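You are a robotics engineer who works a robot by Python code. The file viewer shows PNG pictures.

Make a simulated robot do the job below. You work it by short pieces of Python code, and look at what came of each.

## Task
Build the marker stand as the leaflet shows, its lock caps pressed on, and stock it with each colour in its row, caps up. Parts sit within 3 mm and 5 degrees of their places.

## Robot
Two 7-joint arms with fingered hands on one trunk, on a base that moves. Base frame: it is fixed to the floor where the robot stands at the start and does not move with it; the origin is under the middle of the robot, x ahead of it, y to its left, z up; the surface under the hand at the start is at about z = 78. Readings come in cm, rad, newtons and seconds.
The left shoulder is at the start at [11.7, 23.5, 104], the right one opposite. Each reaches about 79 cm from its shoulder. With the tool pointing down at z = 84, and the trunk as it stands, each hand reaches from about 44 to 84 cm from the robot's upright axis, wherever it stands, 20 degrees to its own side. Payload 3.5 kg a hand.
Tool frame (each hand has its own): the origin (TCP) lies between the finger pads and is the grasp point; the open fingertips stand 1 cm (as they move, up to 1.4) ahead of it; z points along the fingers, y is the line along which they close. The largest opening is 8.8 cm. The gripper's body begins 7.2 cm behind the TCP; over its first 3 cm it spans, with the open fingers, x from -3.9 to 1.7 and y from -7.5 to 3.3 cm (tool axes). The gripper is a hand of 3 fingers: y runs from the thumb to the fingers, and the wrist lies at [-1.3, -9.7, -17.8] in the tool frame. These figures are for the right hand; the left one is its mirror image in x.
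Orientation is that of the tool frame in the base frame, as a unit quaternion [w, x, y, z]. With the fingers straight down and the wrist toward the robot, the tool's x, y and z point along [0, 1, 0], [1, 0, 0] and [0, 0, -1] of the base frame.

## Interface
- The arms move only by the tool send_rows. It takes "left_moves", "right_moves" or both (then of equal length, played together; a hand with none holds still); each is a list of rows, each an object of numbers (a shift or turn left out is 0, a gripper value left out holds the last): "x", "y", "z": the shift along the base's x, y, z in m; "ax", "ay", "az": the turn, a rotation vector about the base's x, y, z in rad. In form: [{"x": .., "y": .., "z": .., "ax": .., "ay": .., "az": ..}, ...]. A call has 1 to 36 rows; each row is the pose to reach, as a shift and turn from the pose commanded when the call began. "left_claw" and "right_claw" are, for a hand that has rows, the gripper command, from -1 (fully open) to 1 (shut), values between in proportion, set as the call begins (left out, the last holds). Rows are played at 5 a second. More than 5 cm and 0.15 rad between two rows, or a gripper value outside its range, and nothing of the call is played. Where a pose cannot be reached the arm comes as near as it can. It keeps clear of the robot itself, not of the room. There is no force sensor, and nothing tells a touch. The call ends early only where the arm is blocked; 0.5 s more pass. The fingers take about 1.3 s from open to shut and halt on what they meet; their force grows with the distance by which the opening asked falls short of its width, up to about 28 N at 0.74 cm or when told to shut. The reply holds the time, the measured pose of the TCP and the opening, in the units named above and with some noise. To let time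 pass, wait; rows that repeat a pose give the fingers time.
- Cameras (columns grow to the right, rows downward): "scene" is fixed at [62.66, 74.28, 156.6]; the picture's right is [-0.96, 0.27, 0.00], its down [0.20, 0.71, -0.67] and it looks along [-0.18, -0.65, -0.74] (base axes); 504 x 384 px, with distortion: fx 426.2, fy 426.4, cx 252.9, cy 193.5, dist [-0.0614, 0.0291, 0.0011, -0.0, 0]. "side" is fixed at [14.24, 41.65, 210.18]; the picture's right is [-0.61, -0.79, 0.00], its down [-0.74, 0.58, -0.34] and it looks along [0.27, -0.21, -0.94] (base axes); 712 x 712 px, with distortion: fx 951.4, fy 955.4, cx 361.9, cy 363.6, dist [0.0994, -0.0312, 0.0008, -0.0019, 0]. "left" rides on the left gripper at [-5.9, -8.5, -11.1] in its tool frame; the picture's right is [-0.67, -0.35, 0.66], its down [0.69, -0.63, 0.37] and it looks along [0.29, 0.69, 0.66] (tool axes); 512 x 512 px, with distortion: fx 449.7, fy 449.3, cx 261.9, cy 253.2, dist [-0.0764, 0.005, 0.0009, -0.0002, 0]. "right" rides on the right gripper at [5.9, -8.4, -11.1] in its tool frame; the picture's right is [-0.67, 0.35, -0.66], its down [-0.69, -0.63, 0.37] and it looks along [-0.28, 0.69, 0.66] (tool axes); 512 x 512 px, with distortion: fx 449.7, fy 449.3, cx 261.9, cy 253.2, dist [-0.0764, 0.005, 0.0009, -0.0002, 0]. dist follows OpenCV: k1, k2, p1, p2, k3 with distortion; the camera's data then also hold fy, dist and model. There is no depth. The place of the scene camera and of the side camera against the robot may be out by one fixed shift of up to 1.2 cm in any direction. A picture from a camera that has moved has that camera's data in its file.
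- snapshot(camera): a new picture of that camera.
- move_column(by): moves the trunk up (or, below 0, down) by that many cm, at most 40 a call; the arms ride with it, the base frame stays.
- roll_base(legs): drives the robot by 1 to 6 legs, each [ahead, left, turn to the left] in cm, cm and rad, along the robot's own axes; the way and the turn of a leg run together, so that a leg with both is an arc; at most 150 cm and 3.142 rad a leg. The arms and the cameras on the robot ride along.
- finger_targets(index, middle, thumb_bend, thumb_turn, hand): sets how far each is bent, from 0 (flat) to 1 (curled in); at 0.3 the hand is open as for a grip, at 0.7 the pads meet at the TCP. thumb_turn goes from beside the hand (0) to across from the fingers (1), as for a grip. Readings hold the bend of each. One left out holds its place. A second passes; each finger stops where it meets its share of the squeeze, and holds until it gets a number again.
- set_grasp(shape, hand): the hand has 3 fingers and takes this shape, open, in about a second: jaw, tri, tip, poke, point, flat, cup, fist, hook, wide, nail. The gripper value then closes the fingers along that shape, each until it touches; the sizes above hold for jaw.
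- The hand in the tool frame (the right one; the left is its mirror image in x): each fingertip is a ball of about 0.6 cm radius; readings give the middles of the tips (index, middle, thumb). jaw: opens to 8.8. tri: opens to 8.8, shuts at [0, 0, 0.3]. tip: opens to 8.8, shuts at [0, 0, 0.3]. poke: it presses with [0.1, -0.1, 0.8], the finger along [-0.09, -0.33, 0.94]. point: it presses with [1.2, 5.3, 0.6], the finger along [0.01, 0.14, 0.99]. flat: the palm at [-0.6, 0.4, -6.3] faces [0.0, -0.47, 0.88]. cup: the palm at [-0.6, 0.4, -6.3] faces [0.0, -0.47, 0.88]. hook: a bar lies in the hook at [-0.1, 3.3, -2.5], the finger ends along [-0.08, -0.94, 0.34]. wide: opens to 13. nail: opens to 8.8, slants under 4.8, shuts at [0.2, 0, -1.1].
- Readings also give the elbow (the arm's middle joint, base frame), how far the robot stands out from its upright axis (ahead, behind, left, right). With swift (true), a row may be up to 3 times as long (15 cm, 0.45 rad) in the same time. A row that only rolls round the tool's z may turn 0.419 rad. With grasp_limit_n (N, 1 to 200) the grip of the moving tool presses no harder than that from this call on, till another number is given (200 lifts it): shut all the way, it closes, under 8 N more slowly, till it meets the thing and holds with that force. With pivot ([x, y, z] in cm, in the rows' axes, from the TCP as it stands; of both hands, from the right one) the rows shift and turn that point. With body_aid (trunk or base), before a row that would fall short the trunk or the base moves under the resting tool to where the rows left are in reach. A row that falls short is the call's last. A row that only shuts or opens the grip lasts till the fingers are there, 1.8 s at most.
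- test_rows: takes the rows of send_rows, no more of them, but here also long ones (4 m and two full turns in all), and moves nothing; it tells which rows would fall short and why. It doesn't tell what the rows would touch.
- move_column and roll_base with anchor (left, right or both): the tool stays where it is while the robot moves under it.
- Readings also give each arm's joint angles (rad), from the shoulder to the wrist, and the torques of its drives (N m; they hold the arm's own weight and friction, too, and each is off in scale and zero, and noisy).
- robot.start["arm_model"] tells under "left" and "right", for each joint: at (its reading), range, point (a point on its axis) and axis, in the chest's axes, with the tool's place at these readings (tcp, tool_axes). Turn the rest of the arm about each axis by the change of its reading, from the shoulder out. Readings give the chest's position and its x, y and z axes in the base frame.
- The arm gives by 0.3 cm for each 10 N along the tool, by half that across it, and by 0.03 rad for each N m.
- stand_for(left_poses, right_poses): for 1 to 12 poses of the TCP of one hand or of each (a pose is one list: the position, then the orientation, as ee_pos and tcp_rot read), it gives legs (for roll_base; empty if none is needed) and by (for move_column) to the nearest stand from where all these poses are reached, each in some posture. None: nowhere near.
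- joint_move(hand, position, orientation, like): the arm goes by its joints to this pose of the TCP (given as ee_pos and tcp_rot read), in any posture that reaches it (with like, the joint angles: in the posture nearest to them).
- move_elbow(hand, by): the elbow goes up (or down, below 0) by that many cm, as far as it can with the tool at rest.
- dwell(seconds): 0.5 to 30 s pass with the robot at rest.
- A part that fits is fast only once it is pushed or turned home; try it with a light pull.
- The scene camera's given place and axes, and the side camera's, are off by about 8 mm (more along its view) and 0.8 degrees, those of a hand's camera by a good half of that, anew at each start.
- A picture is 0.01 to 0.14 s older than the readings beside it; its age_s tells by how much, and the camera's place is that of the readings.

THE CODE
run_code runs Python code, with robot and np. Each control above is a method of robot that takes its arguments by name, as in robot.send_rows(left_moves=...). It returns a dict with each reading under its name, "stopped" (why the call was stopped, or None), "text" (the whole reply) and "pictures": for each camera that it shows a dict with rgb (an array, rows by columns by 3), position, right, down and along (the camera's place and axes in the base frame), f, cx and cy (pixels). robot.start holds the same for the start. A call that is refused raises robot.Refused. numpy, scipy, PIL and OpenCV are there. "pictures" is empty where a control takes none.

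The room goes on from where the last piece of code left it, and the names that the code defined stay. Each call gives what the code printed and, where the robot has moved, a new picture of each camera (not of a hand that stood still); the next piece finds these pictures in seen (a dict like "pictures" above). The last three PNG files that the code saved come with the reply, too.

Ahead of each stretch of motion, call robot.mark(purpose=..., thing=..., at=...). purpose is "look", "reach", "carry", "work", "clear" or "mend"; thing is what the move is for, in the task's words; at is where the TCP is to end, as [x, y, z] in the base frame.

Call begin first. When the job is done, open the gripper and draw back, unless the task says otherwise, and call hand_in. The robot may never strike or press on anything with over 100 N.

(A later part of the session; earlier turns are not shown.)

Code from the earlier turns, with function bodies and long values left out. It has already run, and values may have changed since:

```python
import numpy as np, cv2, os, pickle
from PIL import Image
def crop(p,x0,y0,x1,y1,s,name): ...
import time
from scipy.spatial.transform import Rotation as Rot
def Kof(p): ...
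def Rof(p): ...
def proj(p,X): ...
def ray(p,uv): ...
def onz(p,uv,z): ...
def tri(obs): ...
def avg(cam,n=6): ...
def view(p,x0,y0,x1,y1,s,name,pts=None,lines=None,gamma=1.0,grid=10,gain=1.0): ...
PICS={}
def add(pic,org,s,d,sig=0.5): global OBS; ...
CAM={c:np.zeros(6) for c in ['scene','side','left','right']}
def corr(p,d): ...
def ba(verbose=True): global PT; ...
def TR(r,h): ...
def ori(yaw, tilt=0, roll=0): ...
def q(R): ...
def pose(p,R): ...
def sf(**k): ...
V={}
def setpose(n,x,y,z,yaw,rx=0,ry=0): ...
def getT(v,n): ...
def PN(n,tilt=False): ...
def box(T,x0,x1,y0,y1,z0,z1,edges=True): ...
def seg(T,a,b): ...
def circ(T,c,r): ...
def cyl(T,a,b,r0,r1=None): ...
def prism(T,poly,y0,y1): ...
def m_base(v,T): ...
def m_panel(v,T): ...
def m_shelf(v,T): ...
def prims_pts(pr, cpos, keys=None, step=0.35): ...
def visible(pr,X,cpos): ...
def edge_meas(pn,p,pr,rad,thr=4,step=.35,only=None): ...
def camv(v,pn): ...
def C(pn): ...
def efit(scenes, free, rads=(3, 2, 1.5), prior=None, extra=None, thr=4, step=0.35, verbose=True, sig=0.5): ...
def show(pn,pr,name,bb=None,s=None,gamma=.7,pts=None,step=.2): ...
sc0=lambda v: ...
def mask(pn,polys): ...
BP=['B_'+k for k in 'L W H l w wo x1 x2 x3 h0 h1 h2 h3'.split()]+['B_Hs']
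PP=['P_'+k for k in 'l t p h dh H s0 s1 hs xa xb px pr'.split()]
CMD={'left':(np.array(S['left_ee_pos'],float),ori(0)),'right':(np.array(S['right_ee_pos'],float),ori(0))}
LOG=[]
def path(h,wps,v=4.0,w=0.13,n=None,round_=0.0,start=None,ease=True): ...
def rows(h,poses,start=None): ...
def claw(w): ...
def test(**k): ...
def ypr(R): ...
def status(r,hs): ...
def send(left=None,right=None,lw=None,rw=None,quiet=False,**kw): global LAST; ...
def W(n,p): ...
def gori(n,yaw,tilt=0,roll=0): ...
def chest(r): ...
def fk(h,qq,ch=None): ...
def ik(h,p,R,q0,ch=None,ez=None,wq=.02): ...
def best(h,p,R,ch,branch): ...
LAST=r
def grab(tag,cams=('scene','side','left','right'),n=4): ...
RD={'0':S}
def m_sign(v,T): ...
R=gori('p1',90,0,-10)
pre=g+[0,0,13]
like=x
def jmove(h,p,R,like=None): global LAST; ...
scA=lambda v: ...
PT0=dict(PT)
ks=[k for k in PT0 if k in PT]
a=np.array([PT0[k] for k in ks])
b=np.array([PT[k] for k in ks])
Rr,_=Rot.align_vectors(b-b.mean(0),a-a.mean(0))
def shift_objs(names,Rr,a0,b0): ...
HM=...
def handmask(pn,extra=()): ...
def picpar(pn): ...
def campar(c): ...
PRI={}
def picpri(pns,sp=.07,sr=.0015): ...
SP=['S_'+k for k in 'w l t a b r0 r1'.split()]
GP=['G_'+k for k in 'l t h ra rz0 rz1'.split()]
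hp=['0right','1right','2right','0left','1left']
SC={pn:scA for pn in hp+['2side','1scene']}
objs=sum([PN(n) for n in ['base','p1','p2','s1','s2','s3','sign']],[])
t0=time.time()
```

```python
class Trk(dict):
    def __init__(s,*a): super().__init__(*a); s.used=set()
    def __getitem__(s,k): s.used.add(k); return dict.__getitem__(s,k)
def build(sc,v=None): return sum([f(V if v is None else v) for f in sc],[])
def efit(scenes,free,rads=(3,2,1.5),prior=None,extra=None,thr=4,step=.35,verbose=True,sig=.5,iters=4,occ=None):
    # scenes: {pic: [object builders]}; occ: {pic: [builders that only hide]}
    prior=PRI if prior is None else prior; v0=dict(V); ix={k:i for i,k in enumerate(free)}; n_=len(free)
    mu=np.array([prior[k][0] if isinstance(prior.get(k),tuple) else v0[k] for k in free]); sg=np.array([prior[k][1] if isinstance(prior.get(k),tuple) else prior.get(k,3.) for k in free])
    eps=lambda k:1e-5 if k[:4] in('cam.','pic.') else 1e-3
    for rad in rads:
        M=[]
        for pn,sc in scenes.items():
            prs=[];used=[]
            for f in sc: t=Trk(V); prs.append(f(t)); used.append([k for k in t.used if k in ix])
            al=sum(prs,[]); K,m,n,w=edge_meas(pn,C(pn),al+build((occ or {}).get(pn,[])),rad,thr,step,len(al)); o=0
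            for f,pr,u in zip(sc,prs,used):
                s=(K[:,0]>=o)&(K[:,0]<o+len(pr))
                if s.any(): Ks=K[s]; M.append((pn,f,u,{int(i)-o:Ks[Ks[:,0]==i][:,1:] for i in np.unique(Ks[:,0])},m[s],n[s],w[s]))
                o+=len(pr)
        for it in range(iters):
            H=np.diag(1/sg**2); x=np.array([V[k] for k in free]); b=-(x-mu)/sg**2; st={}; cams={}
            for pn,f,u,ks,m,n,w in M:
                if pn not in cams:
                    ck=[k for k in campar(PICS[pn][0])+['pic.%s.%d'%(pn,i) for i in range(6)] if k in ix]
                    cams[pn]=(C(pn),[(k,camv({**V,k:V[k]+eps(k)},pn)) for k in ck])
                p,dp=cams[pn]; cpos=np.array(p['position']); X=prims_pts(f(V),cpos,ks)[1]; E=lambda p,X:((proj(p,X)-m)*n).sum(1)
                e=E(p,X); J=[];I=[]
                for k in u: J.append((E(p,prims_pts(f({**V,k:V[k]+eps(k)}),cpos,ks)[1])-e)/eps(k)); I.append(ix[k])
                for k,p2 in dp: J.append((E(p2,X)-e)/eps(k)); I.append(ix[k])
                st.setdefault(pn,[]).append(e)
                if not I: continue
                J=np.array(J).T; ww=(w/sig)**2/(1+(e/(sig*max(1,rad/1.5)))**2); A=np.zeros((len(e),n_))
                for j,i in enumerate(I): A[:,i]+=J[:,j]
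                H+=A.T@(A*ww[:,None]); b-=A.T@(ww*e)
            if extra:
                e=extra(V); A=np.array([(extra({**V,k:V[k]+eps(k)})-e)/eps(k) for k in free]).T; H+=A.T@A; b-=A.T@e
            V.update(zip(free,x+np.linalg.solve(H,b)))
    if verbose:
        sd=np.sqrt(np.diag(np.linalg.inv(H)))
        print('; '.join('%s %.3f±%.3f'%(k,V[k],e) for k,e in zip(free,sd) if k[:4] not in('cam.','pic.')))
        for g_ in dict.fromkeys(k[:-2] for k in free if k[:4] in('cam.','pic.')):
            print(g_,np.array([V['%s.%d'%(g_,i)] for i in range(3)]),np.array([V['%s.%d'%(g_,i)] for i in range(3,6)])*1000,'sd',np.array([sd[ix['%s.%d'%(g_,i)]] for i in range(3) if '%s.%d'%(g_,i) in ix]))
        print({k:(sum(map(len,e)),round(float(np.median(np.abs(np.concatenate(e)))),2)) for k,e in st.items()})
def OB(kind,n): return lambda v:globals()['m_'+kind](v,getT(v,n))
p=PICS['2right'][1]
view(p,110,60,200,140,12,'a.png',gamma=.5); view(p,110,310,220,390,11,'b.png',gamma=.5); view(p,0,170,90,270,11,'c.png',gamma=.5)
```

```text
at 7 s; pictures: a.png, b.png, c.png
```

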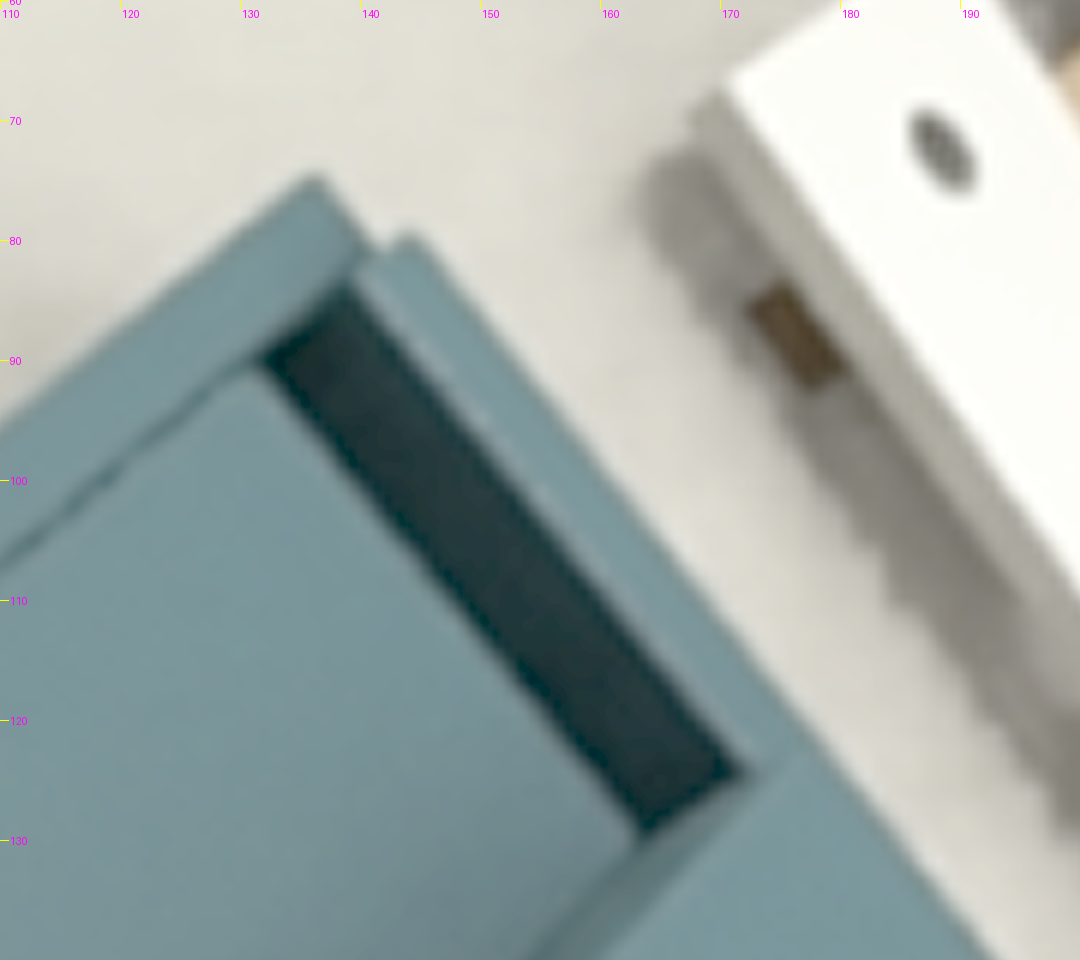

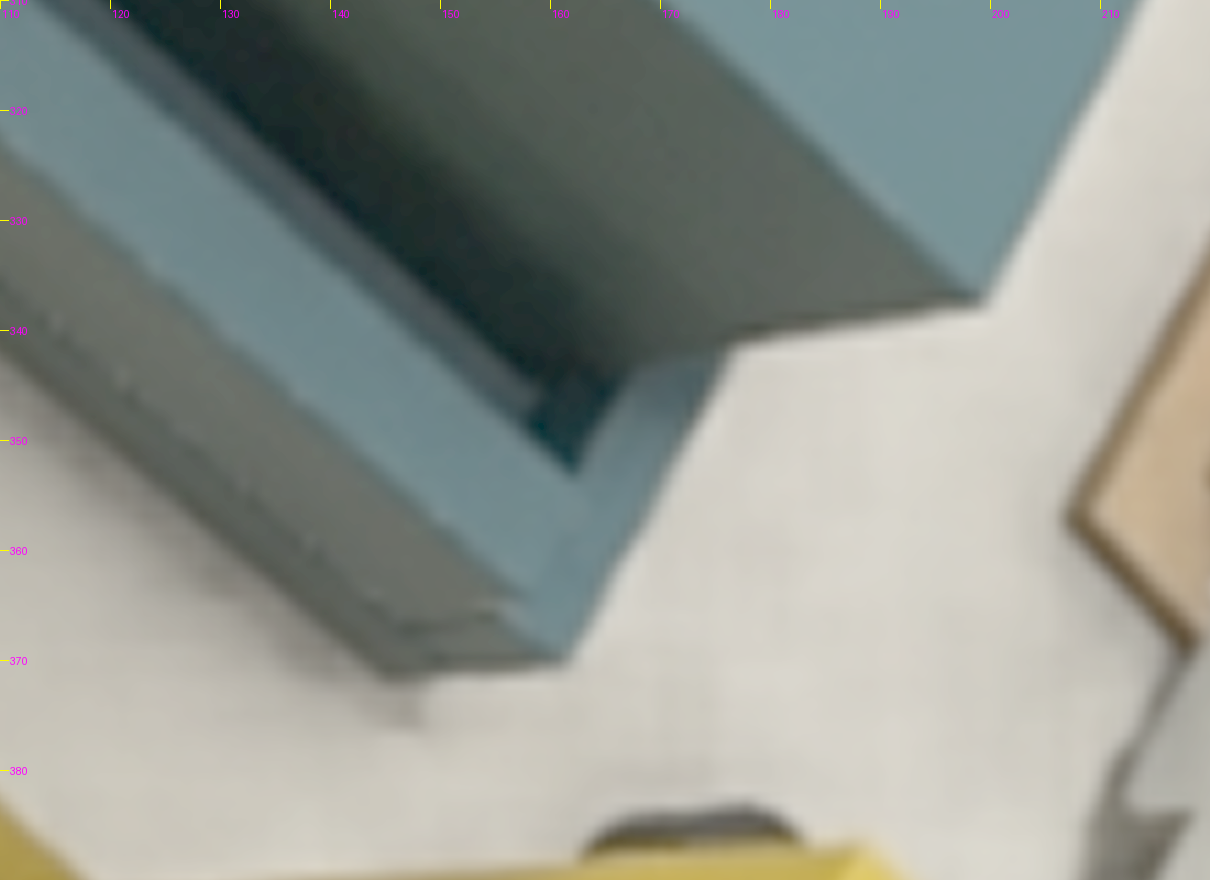

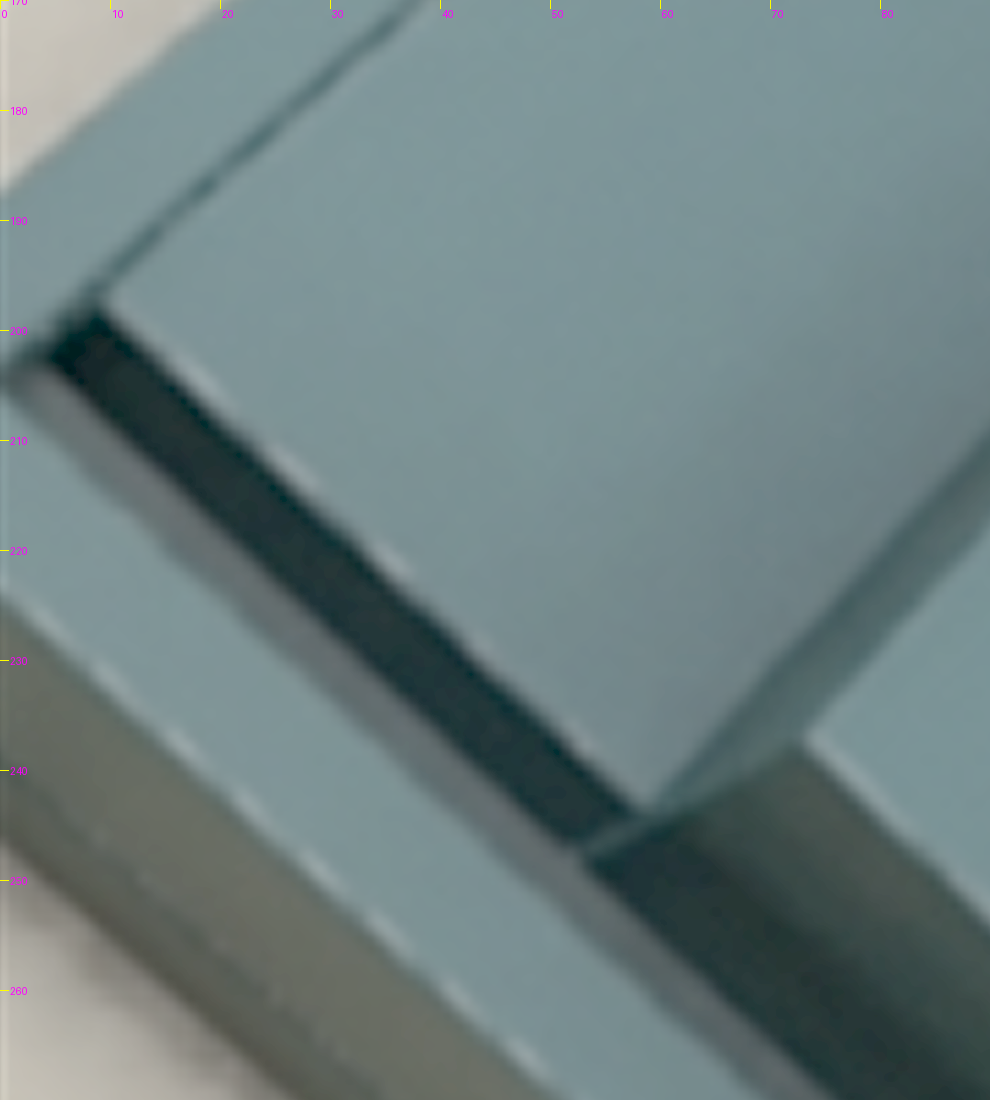

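```python
def m_base(v,T):
    g=lambda k:v['B_'+k]
    L,W_,H,l,w,wo=g('L'),g('W'),g('H'),g('l'),g('w'),g('wo'); x1,x2,x0,x3=g('x1'),g('x2'),g('x0'),g('x3'); h0,h1,h2,h3=g('h0'),g('h1'),g('h2'),g('h3'); Hs=g('Hs')
    o=[box(T,-L,-l,-W_,W_,0,H,False),box(T,l,L,-W_,W_,0,H,False),box(T,-l,l,wo,W_,0,Hs,False),box(T,-l,l,-W_,-wo,0,Hs,False),box(T,-l,l,-wo,wo,0,h0,False),
       box(T,x0,x1,-w,w,0,h1,False),box(T,x1,x2,-w,w,0,h2,False),box(T,x2,x3,-w,w,0,h3,False)]
    o+=prism(T,[(x0,h0),(x0,h1),(x1,h1),(x1,h2),(x2,h2),(x2,h3),(x3,h3),(x3,h0)],-w,w)
    for s in (-1,1):
        o+=[seg(T,[-l,s*wo,Hs],[l,s*wo,Hs]),seg(T,[-l,s*W_,Hs],[l,s*W_,Hs]),seg(T,[-l,s*wo,h0],[l,s*wo,h0]),seg(T,[s*L,-W_,H],[s*L,W_,H])]
        for u in (-1,1): o+=[seg(T,[s*l,u*wo,Hs],[s*l,u*W_,Hs]),seg(T,[s*L,u*W_,H],[s*l,u*W_,H]),seg(T,[s*L,u*W_,.2],[s*L,u*W_,H]),seg(T,[s*l,u*w,H],[s*l,u*wo,H])]
    return o
V['B_x0']=-7.9; V['B_l']=8.0; PRI['B_x0']=.15
BP=['B_'+k for k in 'L W H l w wo x0 x1 x2 x3 h0 h1 h2 Hs'.split()]; V['B_h3']=6.3
V['base.z']-=.15
for k in ('H','Hs','h0','h1','h2'): V['B_'+k]+=.15
PP=['P_'+k for k in 'l t p h dh s0 s1 hs xa xb px pr'.split()]
scA=[OB('base','base'),OB('panel','p1'),OB('panel','p2'),OB('shelf','s1'),OB('shelf','s2'),OB('shelf','s3'),OB('sign','sign')]
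SC={pn:scA for pn in hp+['2side','1scene']}
t0=time.time()
efit(SC,objs+picpri(hp)+sum([campar(c) for c in CAM],[])+BP+PP+SP+GP+['sign.ry','p1.rx','p2.rx'],rads=(2.5,1.5,1.2),step=.3,iters=3)
print(time.time()-t0)
show('2right',build(scA),'a.png',bb=[0,0,340,512],s=3,step=.3); show('2side',build(scA),'b.png',bb=[260,260,610,560],s=4)
```

```text
base.x 39.338±0.085; base.y 12.111±0.074; base.z 78.575±0.244; base.yaw -6.186±0.159; p1.x 34.496±0.077; p1.y -3.600±0.075; p1.z 78.717±0.243; p1.yaw -10.067±0.165; p2.x 33.468±0.079; p2.y -9.335±0.077; p2.z 78.709±0.243; p2.yaw -9.712±0.190; s1.x 43.892±0.113; s1.y 28.314±0.083; s1.z 80.359±0.245; s1.yaw -100.059±0.162; s2.x 43.685±0.128; s2.y 35.399±0.089; s2.z 80.359±0.245; s2.yaw -100.041±0.161; s3.x 44.717±0.141; s3.y 41.233±0.094; s3.z 80.362±0.246; s3.yaw -100.022±0.162; sign.x 54.935±0.087; sign.y 11.328±0.083; sign.z 87.073±0.244; sign.yaw -10.095±0.163; B_L 8.695±0.013; B_W 9.846±0.014; B_H 2.274±0.022; B_l 7.965±0.016; B_w 7.819±0.012; B_wo 8.962±0.013; B_x0 -7.852±0.014; B_x1 -3.477±0.009; B_x2 0.958±0.007; B_x3 7.832±0.014; B_h0 1.218±0.016; B_h1 2.226±0.019; B_h2 4.226±0.013; B_Hs 2.728±0.012; P_l 7.893±0.013; P_t 0.481±0.003; P_p 4.448±0.013; P_h 6.031±0.027; P_dh 1.979±0.013; P_s0 6.411±0.017; P_s1 6.913±0.015; P_hs 13.063±0.029; P_xa -3.455±0.013; P_xb 5.440±0.013; P_px -5.685±0.020; P_pr 0.351±0.008; S_w 1.997±0.003; S_l 9.891±0.015; S_t 0.606±0.007; S_a 8.397±0.013; S_b 4.447±0.007; S_r0 0.376±0.004; S_r1 0.881±0.003; G_l 9.853±0.015; G_t 0.204±0.003; G_h 7.826±0.028; G_ra 7.380±0.012; G_rz0 -0.308±0.012; G_rz1 -5.392±0.020; sign.ry -0.319±0.125; p1.rx 0.057±0.058; p2.rx 0.735±0.113
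pic.0right [ 0.009 -0.009  0.037] [-0.016 -0.62  -0.819] sd [0.053 0.058 0.052]
pic.1right [-0.051  0.011 -0.032] [1.785 1.259 0.473] sd [0.051 0.057 0.05 ]
pic.2right [ 0.043  0.023 -0.007] [-2.186 -0.743  0.259] sd [0.059 0.067 0.058]
pic.0left [-0.042  0.055 -0.075] [-1.579 -0.586  0.746] sd [0.06  0.059 0.058]
pic.1left [ 0.053 -0.055  0.057] [ 1.156  0.611 -0.185] sd [0.06  0.059 0.058]
cam.scene [ 1.34  -0.019  0.483] [17.33  -1.114  5.112] sd [0.246 0.213 0.203]
cam.side [0.604 0.223 1.661] [0.75  2.395 7.495] sd [0.225 0.213 0.273]
cam.left [ 0.194  0.001 -0.707] [-6.767  0.402  8.967] sd [0.173 0.15  0.216]
cam.right [ 0.003  0.453 -0.096] [-6.684 -1.669 -1.389] sd [0.168 0.094 0.183]
{'0right': (93, 0.09), '1right': (878, 0.12), '2right': (2003, 0.14), '0left': (256, 0.09), '1left': (356, 0.08), '2side': (2267, 0.13), '1scene': (2513, 0.14)}
11.665990352630615
at 7 s; pictures: a.png, b.png
```

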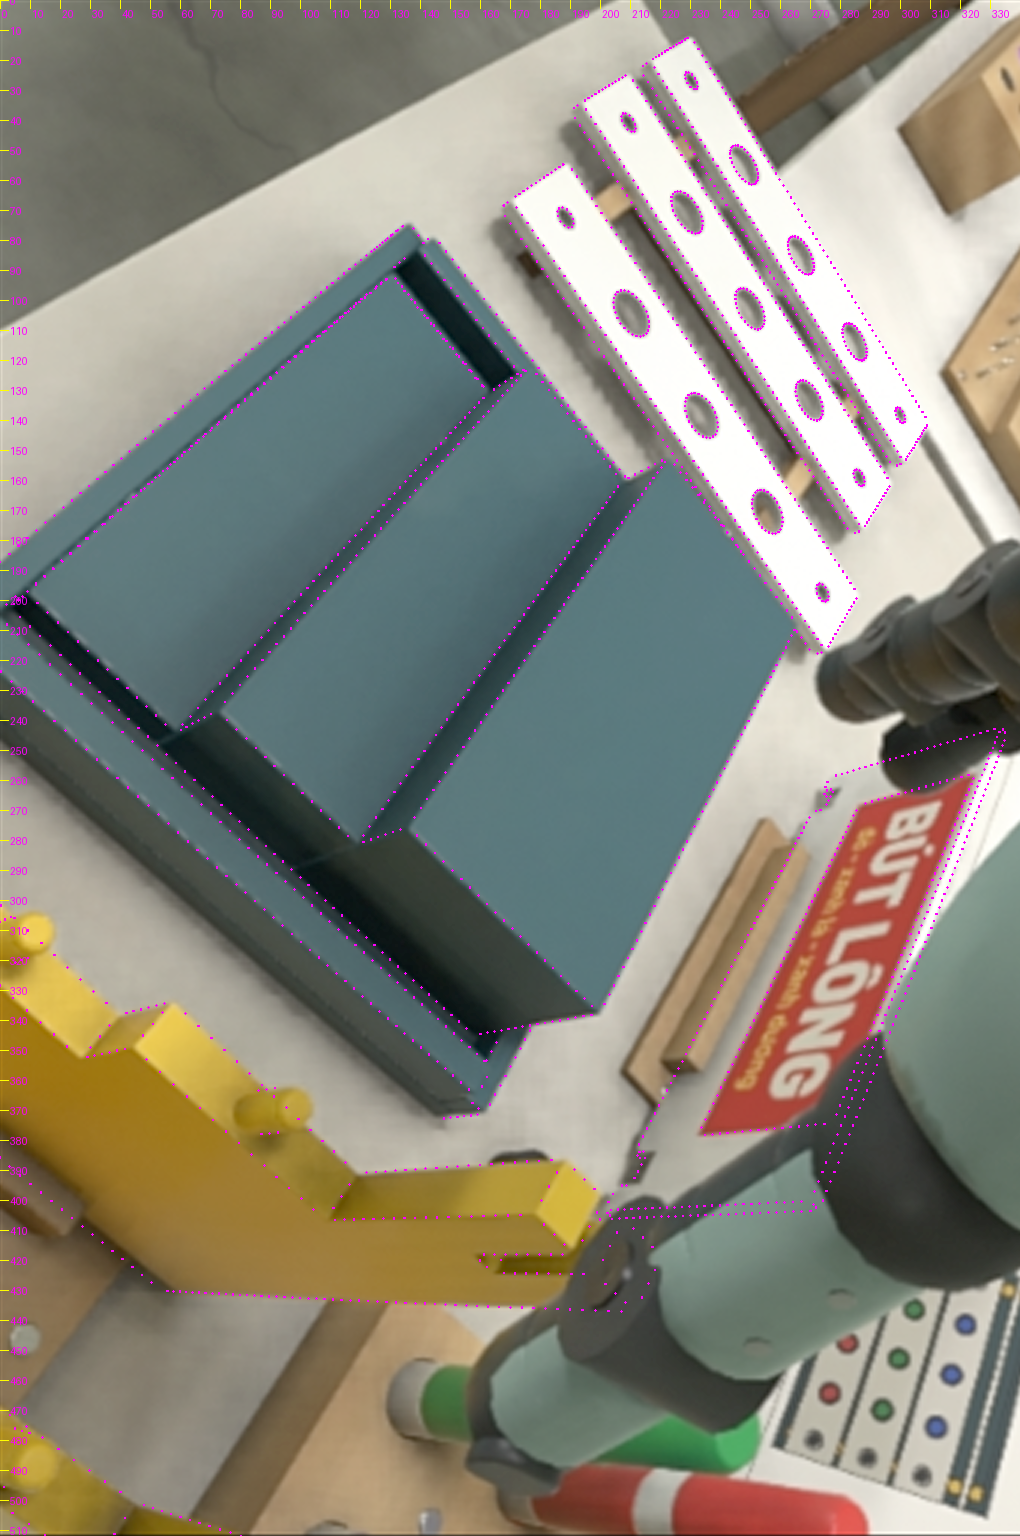

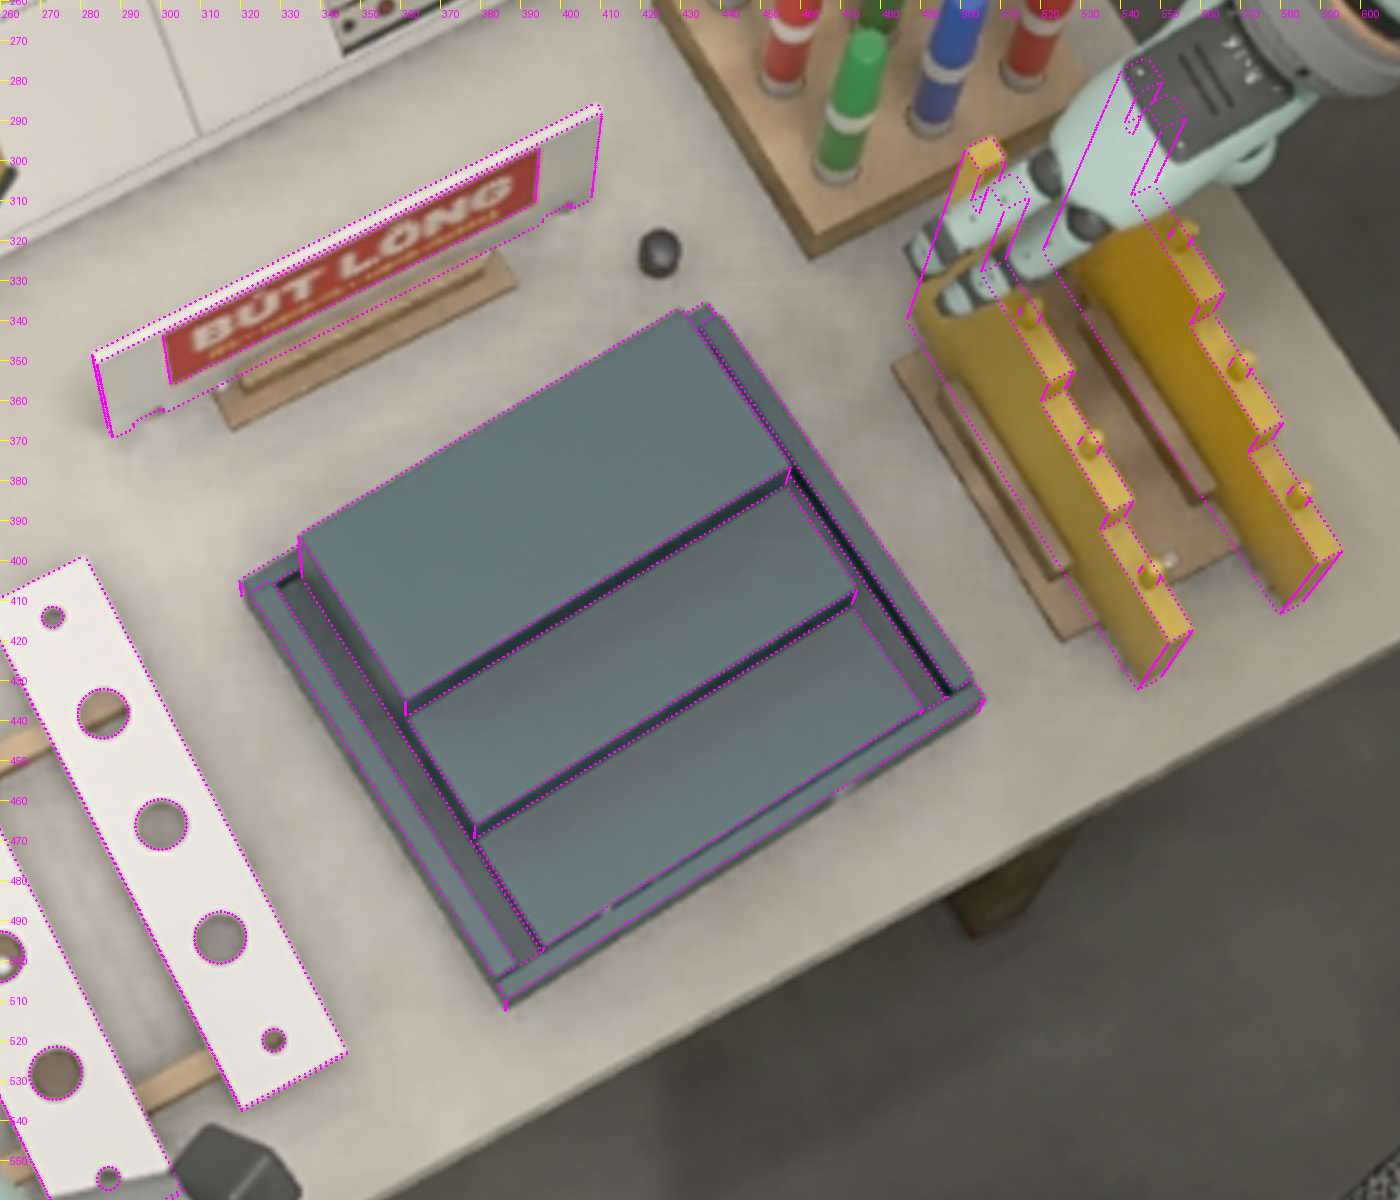

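```python
def nomT(pn):
    # tool pose that belongs to a hand picture (from the camera's given pose and its mean mount)
    c,p=PICS[pn]; Rc=Rof(p).T; Rt=Rc@MR[c].T; return np.array(p['position'])-Rt@MP[c],Rt
MP={};MR={}
def mounts():
    for c in ('left','right'):
        a=[];b=[]
        for pn,(cc,p) in PICS.items():
            if cc==c:
                t,R=TR(RD[pn[:-len(c)]],c); a.append(R.inv().apply(p['position']-t)); b.append(R.inv()*Rot.from_matrix(Rof(p).T))
        if a: MP[c]=np.mean(a,0); m=Rot.concatenate(b).mean(); MR[c]=m.as_matrix(); print(c,len(a),MP[c],np.std(a,0),np.std([(x*m.inv()).as_rotvec() for x in b],0)*1000)
mounts()
MP['right']=np.array([5.93,-8.45,-11.12]); MP['left']=MP['right']*[-1,1,1]
def sph(cpos,c,r):
    d=c-cpos; d/=np.linalg.norm(d); a=np.cross(d,[0,0,1.]); a/=np.linalg.norm(a); return circ((c,np.c_[a,np.cross(d,a),d]),[0,0,0],r)
def tips(pn,h,r=.6,T=None):
    c=PICS[pn][0]; rd=RD[pn[:-len(c)]]
    t,R=T or (nomT(pn) if c==h else (TR(rd,h)[0],TR(rd,h)[1].as_matrix()))
    return [sph(C(pn)['position'],t+R@np.array(f),r) for f in rd[h+'_fingertips']]
ims=[show('2right',tips('2right','right'),None,bb=[255,195,345,285],s=6,step=.05,gamma=.5),show('2right',tips('2right','right'),None,bb=[135,425,225,512],s=6,step=.05,gamma=.5),
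     show('1left',tips('1left','left'),None,bb=[180,195,270,285],s=6,step=.05,gamma=.5),show('1left',tips('1left','left'),None,bb=[300,415,390,505],s=6,step=.05,gamma=.5)]
def tile(ims,name,nc=2):
    w=max(i.width for i in ims);h=max(i.height for i in ims); nr=(len(ims)+nc-1)//nc; o=Image.new('RGB',(w*nc,h*nr))
    for k,i in enumerate(ims): o.paste(i,(k%nc*w,k//nc*h))
    o.save(name)
tile(ims,'a.png')
tile([show('2scene',tips('2scene','right'),None,bb=[245,80,290,125],s=12,step=.1),show('2side',tips('2side','right'),None,bb=[480,305,525,350],s=12,step=.1),show('1scene',tips('1scene','right'),None,bb=[245,55,325,100],s=7,step=.1),show('1scene',tips('1scene','left'),None,bb=[315,195,395,250],s=7,step=.1)],'b.png')
```

```text
left 2 [ -5.986  -8.366 -11.065] [0.03  0.06  0.135] [0.802 0.695 0.599]
right 3 [  5.916  -8.397 -11.174] [0.057 0.095 0.045] [0.97  0.239 0.708]
at 7 s; pictures: a.png, b.png
```

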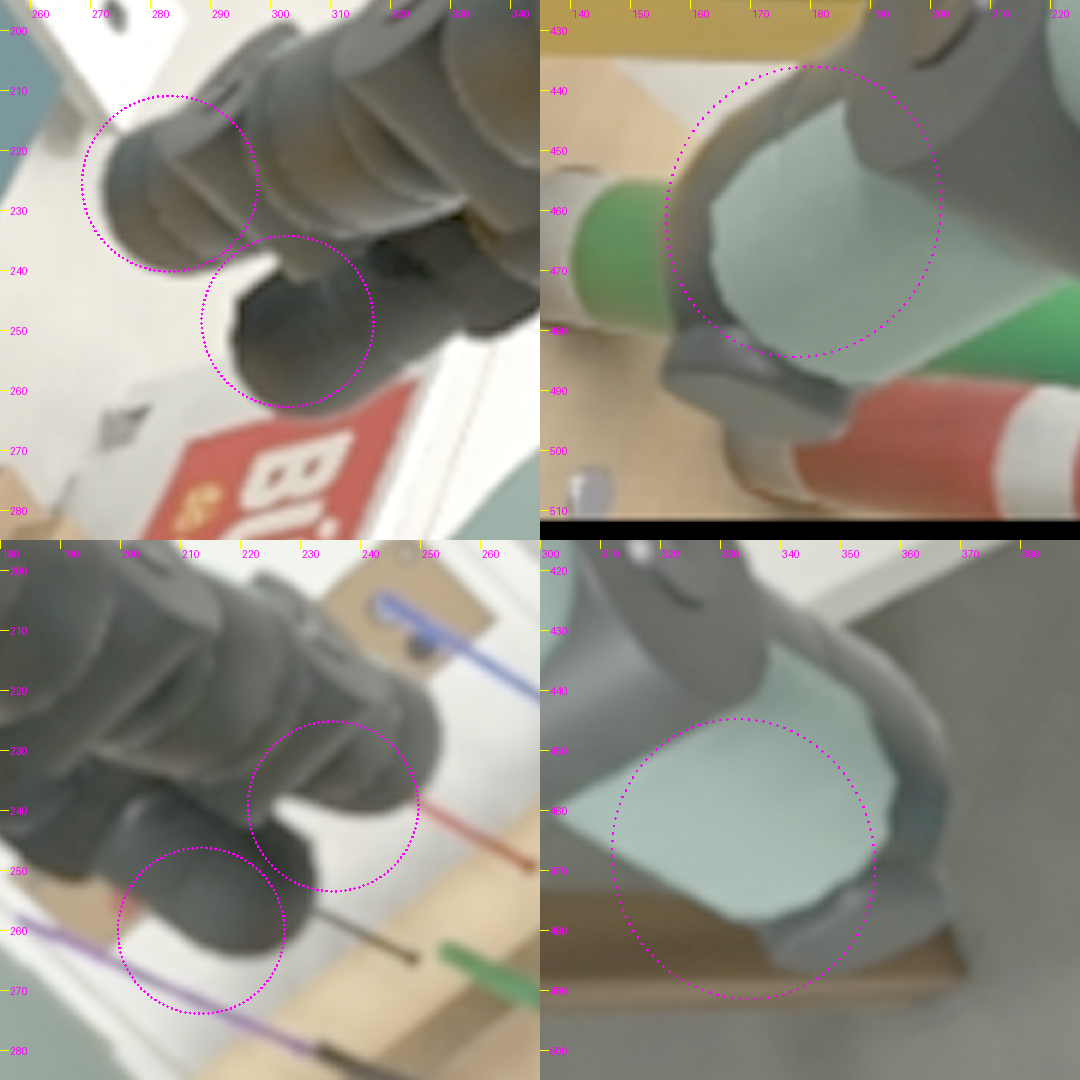

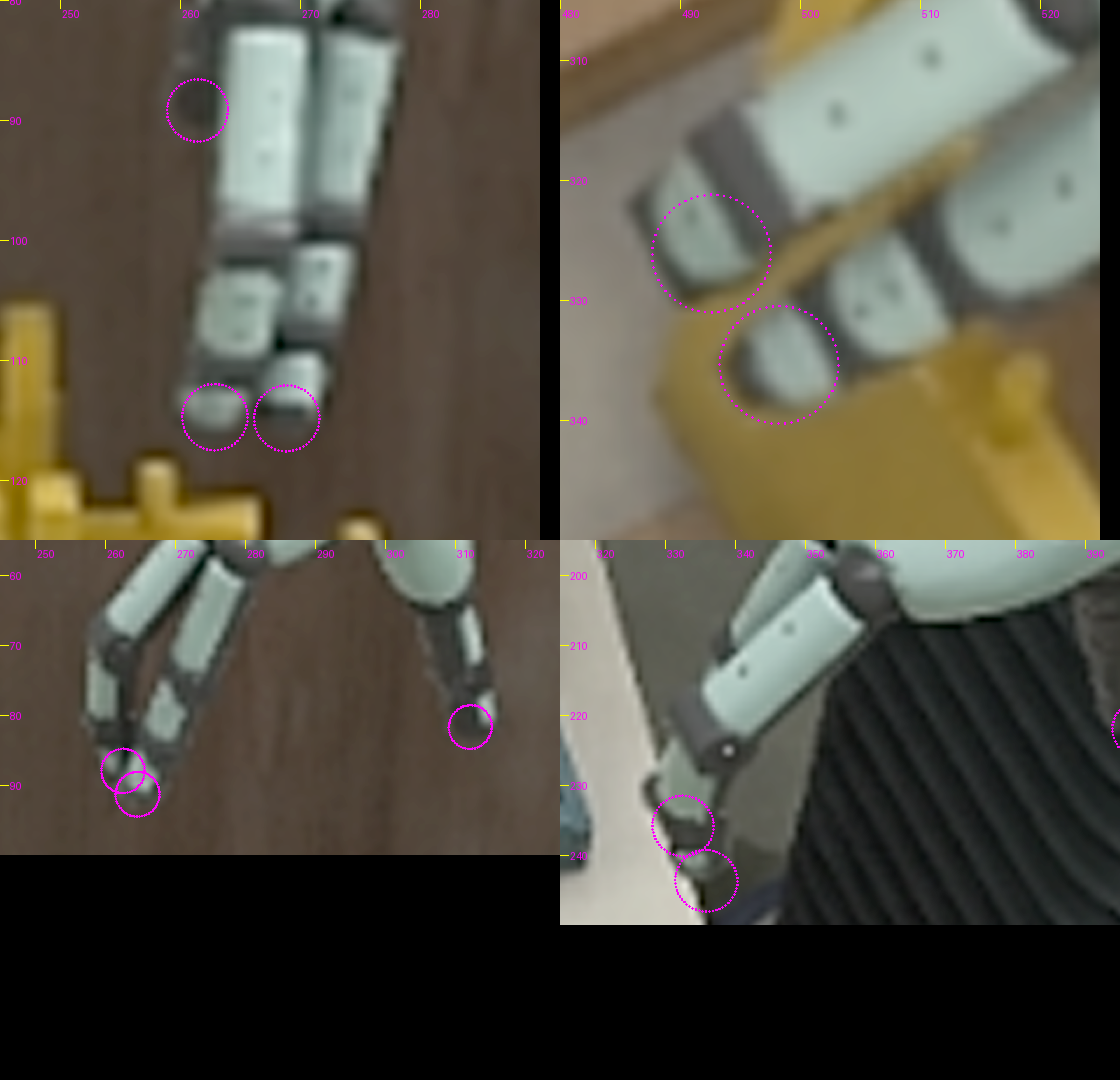

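```python
TIPO=[('2right','right',0,(284.5,227)),('2right','right',1,(305,251.5)),('2right','right',2,(179,463)),('1left','left',0,(241.5,228)),('1left','left',1,(220,251.5)),('1left','left',2,(344,453))]
def tipres(v):
    o=[]
    for pn,h,i,uv in TIPO:
        t,R=nomT(pn); c,p=PICS[pn]; p=corr(p,np.array([v[k] for k in campar(c)]))
        o+=list((proj(p,t+R@np.array(RD[pn[:-len(c)]][h+'_fingertips'][i]))-uv)/(1.5 if i<2 else 5))
    return np.array(o)
ALLC=sum([campar(c) for c in CAM],[])
efit(SC,objs+picpri(hp)+ALLC+BP+PP+SP+GP+['sign.ry','p1.rx','p2.rx'],rads=(1.5,1.2),step=.3,iters=3,extra=tipres); print(tipres(V))
R=gori('p1',90,0,-10); g=W('p1',[2.2,0,8.3]); print(g)
robot.mark(purpose='reach',thing='first side panel',at=[float(x) for x in g])
r=send(right=path('right',[(g+[0,0,6],R,2.0),(g,R,2.0)]),rw=3.2); grab('3',('scene','side','right'))
```

```text
base.x 39.269±0.069; base.y 12.205±0.051; base.z 78.547±0.085; base.yaw -6.013±0.125; p1.x 34.466±0.069; p1.y -3.543±0.056; p1.z 78.705±0.082; p1.yaw -9.910±0.134; p2.x 33.457±0.074; p2.y -9.273±0.059; p2.z 78.686±0.083; p2.yaw -9.482±0.161; s1.x 43.782±0.086; s1.y 28.445±0.056; s1.z 80.330±0.088; s1.yaw -99.897±0.128; s2.x 43.554±0.095; s2.y 35.541±0.061; s2.z 80.329±0.088; s2.yaw -99.886±0.128; s3.x 44.568±0.105; s3.y 41.386±0.065; s3.z 80.331±0.089; s3.yaw -99.878±0.129; sign.x 54.893±0.074; sign.y 11.466±0.054; sign.z 87.042±0.085; sign.yaw -9.938±0.129; B_L 8.708±0.013; B_W 9.858±0.013; B_H 2.263±0.023; B_l 7.976±0.016; B_w 7.828±0.011; B_wo 8.972±0.012; B_x0 -7.858±0.014; B_x1 -3.479±0.008; B_x2 0.961±0.007; B_x3 7.845±0.013; B_h0 1.210±0.016; B_h1 2.150±0.022; B_h2 4.221±0.013; B_Hs 2.725±0.012; P_l 7.904±0.012; P_t 0.481±0.003; P_p 4.453±0.012; P_h 6.015±0.026; P_dh 1.983±0.013; P_s0 6.423±0.016; P_s1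 6.923±0.014; P_hs 13.060±0.029; P_xa -3.457±0.013; P_xb 5.450±0.012; P_px -5.694±0.019; P_pr 0.354±0.008; S_w 1.999±0.003; S_l 9.906±0.013; S_t 0.605±0.007; S_a 8.409±0.013; S_b 4.453±0.007; S_r0 0.376±0.004; S_r1 0.883±0.003; G_l 9.865±0.014; G_t 0.204±0.003; G_h 7.812±0.028; G_ra 7.389±0.012; G_rz0 -0.304±0.012; G_rz1 -5.386±0.020; sign.ry -0.215±0.124; p1.rx 0.044±0.058; p2.rx 0.837±0.114
pic.0right [-0.01  -0.026  0.025] [ 0.115 -1.023 -0.604] sd [0.051 0.055 0.05 ]
pic.1right [-0.077  0.016 -0.076] [1.608 1.103 0.221] sd [0.049 0.051 0.046]
pic.2right [ 0.07  -0.003  0.037] [-1.703 -0.345  0.214] sd [0.049 0.06  0.051]
pic.0left [-0.025  0.004 -0.081] [-0.933 -0.422  0.521] sd [0.056 0.056 0.057]
pic.1left [ 0.107 -0.093  0.057] [ 1.379  1.15  -0.211] sd [0.056 0.057 0.057]
cam.scene [1.653 0.039 0.308] [17.059 -3.463  3.109] sd [0.192 0.123 0.118]
cam.side [0.697 0.196 1.471] [-0.418  1.218  4.822] sd [0.205 0.194 0.154]
cam.left [ 0.011  0.293 -0.772] [-7.393  1.153  5.198] sd [0.066 0.066 0.113]
cam.right [-0.016  0.45  -0.137] [-4.802 -2.846 -2.96 ] sd [0.044 0.049 0.088]
{'0right': (95, 0.11), '1right': (873, 0.12), '2right': (1992, 0.14), '0left': (254, 0.1), '1left': (356, 0.08), '2side': (2260, 0.13), '1scene': (2517, 0.14)}
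[ 0.328  0.799 -0.338 -0.264  0.464 -0.143 -0.207  1.615 -0.566 -0.25  -0.651 -0.023]
[36.632 -3.928 87.005]
right t=8.8 [36.49 -3.95 86.88] err [-0.142 -0.022 -0.125] [-0.18  0.    0.11] w 3.14 tips [[0.47, 2.19, 0.32], [-0.87, 2.08, 0.33], [0.03, -2.2, 0.29]] 
   q [1.351, 1.332, -0.953, 2.143, 1.922, -1.094, -0.052] tq [10.3, 5.55, 5.85, -0.34, 0.15, 0.2, 0.1] elb [17.4, -37.58, 104.17]
at 9 s; pictures: scene, right, side
```

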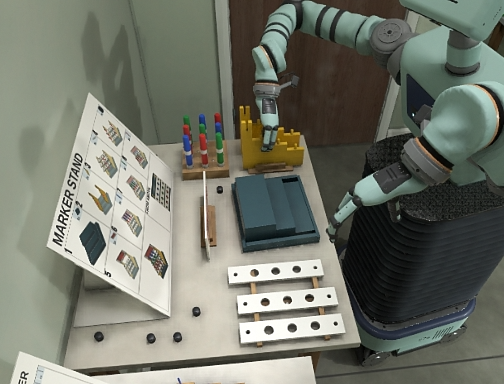

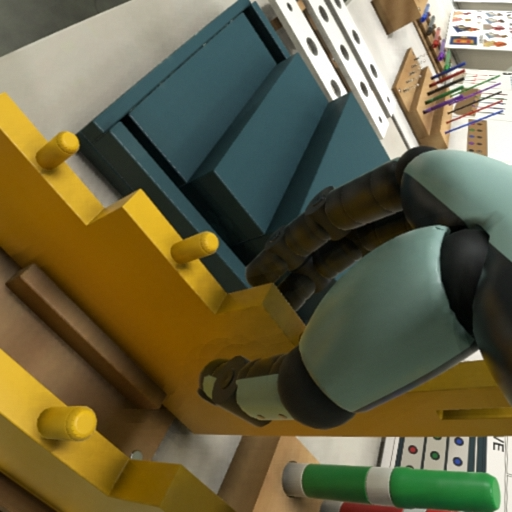

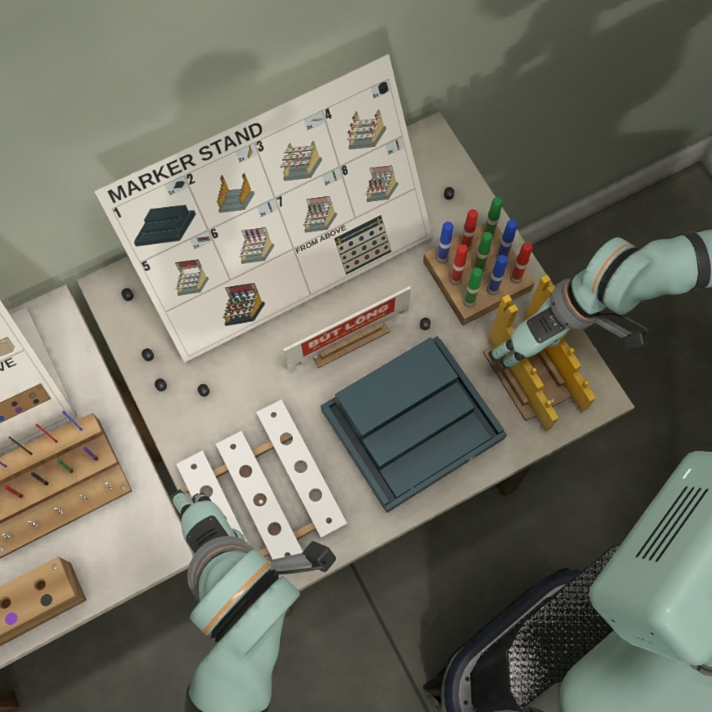

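```python
HMN=[(512,143),(410,141),(325,181),(240,250),(212,300),(192,365),(195,402),(260,432),(335,432),(470,357),(512,402)]
def handmask(pn,extra=(),narrow=False):
    c=PICS[pn][0]; pl=HMN if narrow else HM; pl=pl if c=='right' else [(523-x,y) for x,y in pl]
    mask(pn,[pl]+list(extra))
handmask('3right',narrow=True)
def m_panel(v,T):
    g=lambda k:v['P_'+k]
    l,t,p,h,dh,Ht,s0,s1,hs=g('l'),g('t'),g('p'),g('h'),g('dh'),g('H'),g('s0'),g('s1'),g('hs'); xa=g('xa')
    xs=[-l,xa,xa+p,g('xb')]
    poly=[(-l,0),(-l,h),(xs[1],h),(xs[1],h+dh),(xs[2],h+dh),(xs[2],h+2*dh),(xs[3],h+2*dh),(xs[3],Ht),(s0,Ht),(s0,hs),(s1,hs),(s1,Ht),(l,Ht),(l,0)]
    o=prism(T,poly,-t,t)
    o+=[box(T,xs[i],xs[i+1],-t,t,0,h+i*dh,False) for i in range(3)]+[box(T,xs[3],s0,-t,t,0,Ht,False),box(T,s0,s1,-t,t,0,hs,False),box(T,s1,l,-t,t,0,Ht,False)]
    for i in range(3):
        x=g('px')+i*p; o+=[cyl(T,[x,0,h+i*dh+.05],[x,0,h+i*dh+1.2],g('pr'))]
    return o
V['P_pr']=.3
efit({'3right':scA[:3]},picpri(['3right']),rads=(8,5,3,2),step=.15,iters=3)
show('3right',build(scA),'a.png',bb=[0,0,512,512],s=2.6,step=.15)
```

```text
pic.3right [ 0.063 -0.18   0.008] [-1.766  8.523 -6.772] sd [0.01  0.005 0.005]
{'3right': (1330, 0.32)}
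at 9 s; pictures: a.png
```

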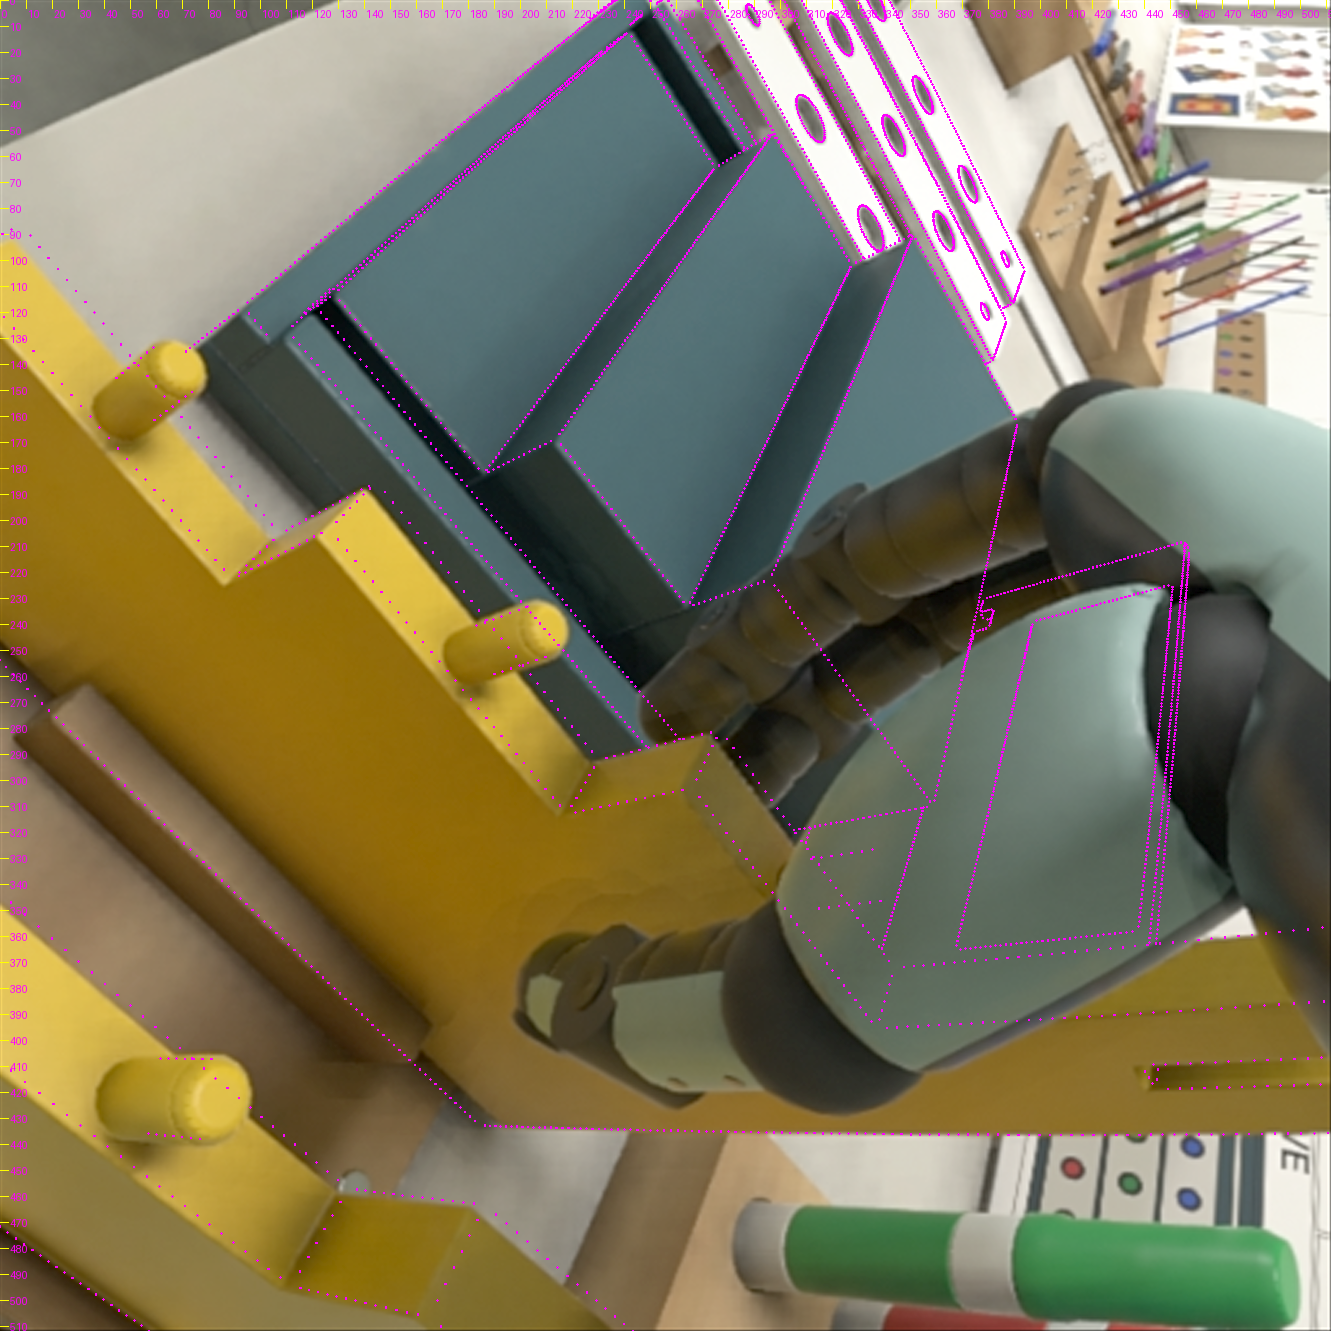

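```python
def m_rack(v,T): return [box(T,-6.2,6.2,-1.4,1.4,-.5,1.7,False),box(T,-8.2,8.2,-.7,.7,-.5,.5,False)]
occR=[OB('rack','p1'),OB('rack','p2')]
hp=['0right','1right','2right','3right','0left','1left']
SC={pn:scA for pn in hp+['2side','1scene']}; OC={pn:occR for pn in SC}
for k in picpar('3right'): V[k]=V[k]*.6
efit(SC,objs+picpri(hp)+ALLC+BP+PP+SP+GP+['sign.ry','p1.rx','p2.rx'],rads=(4,3,2,1.5,1.2),step=.2,iters=3,extra=tipres,occ=OC); print(tipres(V))
show('3right',build(scA),'a.png',bb=[0,0,512,512],s=2.6,step=.15)
t,R_=nomT('3right'); print(t,ypr(Rot.from_matrix(R_)),CMD['right'][0],ypr(CMD['right'][1]))
```

```text
base.x 39.297±0.061; base.y 12.193±0.046; base.z 78.315±0.079; base.yaw -6.058±0.119; p1.x 34.467±0.058; p1.y -3.634±0.050; p1.z 78.564±0.075; p1.yaw -9.913±0.123; p2.x 33.435±0.062; p2.y -9.503±0.056; p2.z 78.570±0.075; p2.yaw -10.045±0.136; s1.x 43.852±0.080; s1.y 28.505±0.054; s1.z 80.060±0.082; s1.yaw -99.914±0.121; s2.x 43.627±0.091; s2.y 35.636±0.060; s2.z 80.051±0.082; s2.yaw -99.897±0.121; s3.x 44.650±0.101; s3.y 41.513±0.066; s3.z 80.046±0.082; s3.yaw -99.880±0.121; sign.x 55.013±0.066; sign.y 11.441±0.050; sign.z 86.825±0.078; sign.yaw -9.945±0.122; B_L 8.762±0.013; B_W 9.911±0.014; B_H 2.266±0.016; B_l 7.996±0.013; B_w 7.874±0.011; B_wo 9.010±0.013; B_x0 -7.870±0.012; B_x1 -3.497±0.007; B_x2 0.968±0.005; B_x3 7.897±0.013; B_h0 1.207±0.013; B_h1 2.257±0.010; B_h2 4.264±0.006; B_Hs 2.703±0.008; P_l 7.939±0.012; P_t 0.486±0.001; P_p 4.470±0.008; P_h 5.944±0.020; P_dh 1.989±0.006; P_s0 6.459±0.013; P_s1 6.957±0.013; P_hs 13.046±0.018; P_xa -3.468±0.009; P_xb 5.475±0.011; P_px -5.710±0.012; P_pr 0.347±0.003; S_w 2.011±0.003; S_l 9.962±0.014; S_t 0.602±0.004; S_a 8.455±0.013; S_b 4.477±0.007; S_r0 0.378±0.004; S_r1 0.885±0.002; G_l 9.916±0.015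; G_t 0.205±0.003; G_h 7.857±0.024; G_ra 7.427±0.012; G_rz0 -0.305±0.010; G_rz1 -5.415±0.018; sign.ry -0.206±0.104; p1.rx 0.002±0.035; p2.rx 0.048±0.128
pic.0right [ 0.009 -0.025  0.078] [ 0.13  -0.224 -0.571] sd [0.049 0.053 0.046]
pic.1right [-0.13   0.026 -0.065] [1.974 1.939 0.382] sd [0.046 0.049 0.042]
pic.2right [-0.036  0.069  0.001] [-1.744 -0.601  0.469] sd [0.039 0.045 0.04 ]
pic.3right [ 0.167 -0.082 -0.029] [-0.465 -1.197 -0.475] sd [0.044 0.046 0.041]
pic.0left [-0.013  0.001 -0.067] [-0.831 -0.483  0.274] sd [0.055 0.056 0.056]
pic.1left [ 0.101 -0.052  0.048] [0.936 1.223 0.064] sd [0.056 0.056 0.056]
cam.scene [ 1.501  0.214 -0.054] [17.326 -2.542  3.412] sd [0.181 0.106 0.127]
cam.side [0.797 0.229 1.062] [-0.192  0.138  5.246] sd [0.181 0.163 0.165]
cam.left [ 0.024  0.305 -0.712] [-7.605  0.448  5.924] sd [0.061 0.061 0.107]
cam.right [ 0.005  0.422 -0.149] [-6.383 -3.48  -3.366] sd [0.042 0.046 0.08 ]
{'0right': (148, 0.1), '1right': (1295, 0.13), '2right': (3020, 0.14), '3right': (1839, 0.19), '0left': (392, 0.11), '1left': (548, 0.09), '2side': (3369, 0.13), '1scene': (3716, 0.14)}
[ 0.179  0.788 -0.492 -0.289  0.377 -0.16  -0.248  1.328 -0.634 -0.478 -0.574  0.056]
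[36.624 -3.915 86.788] [ 80.05   0.09 -10.01] [36.632 -3.928 87.005] [ 80.09   0.   -10.  ]
at 9 s; pictures: a.png
```

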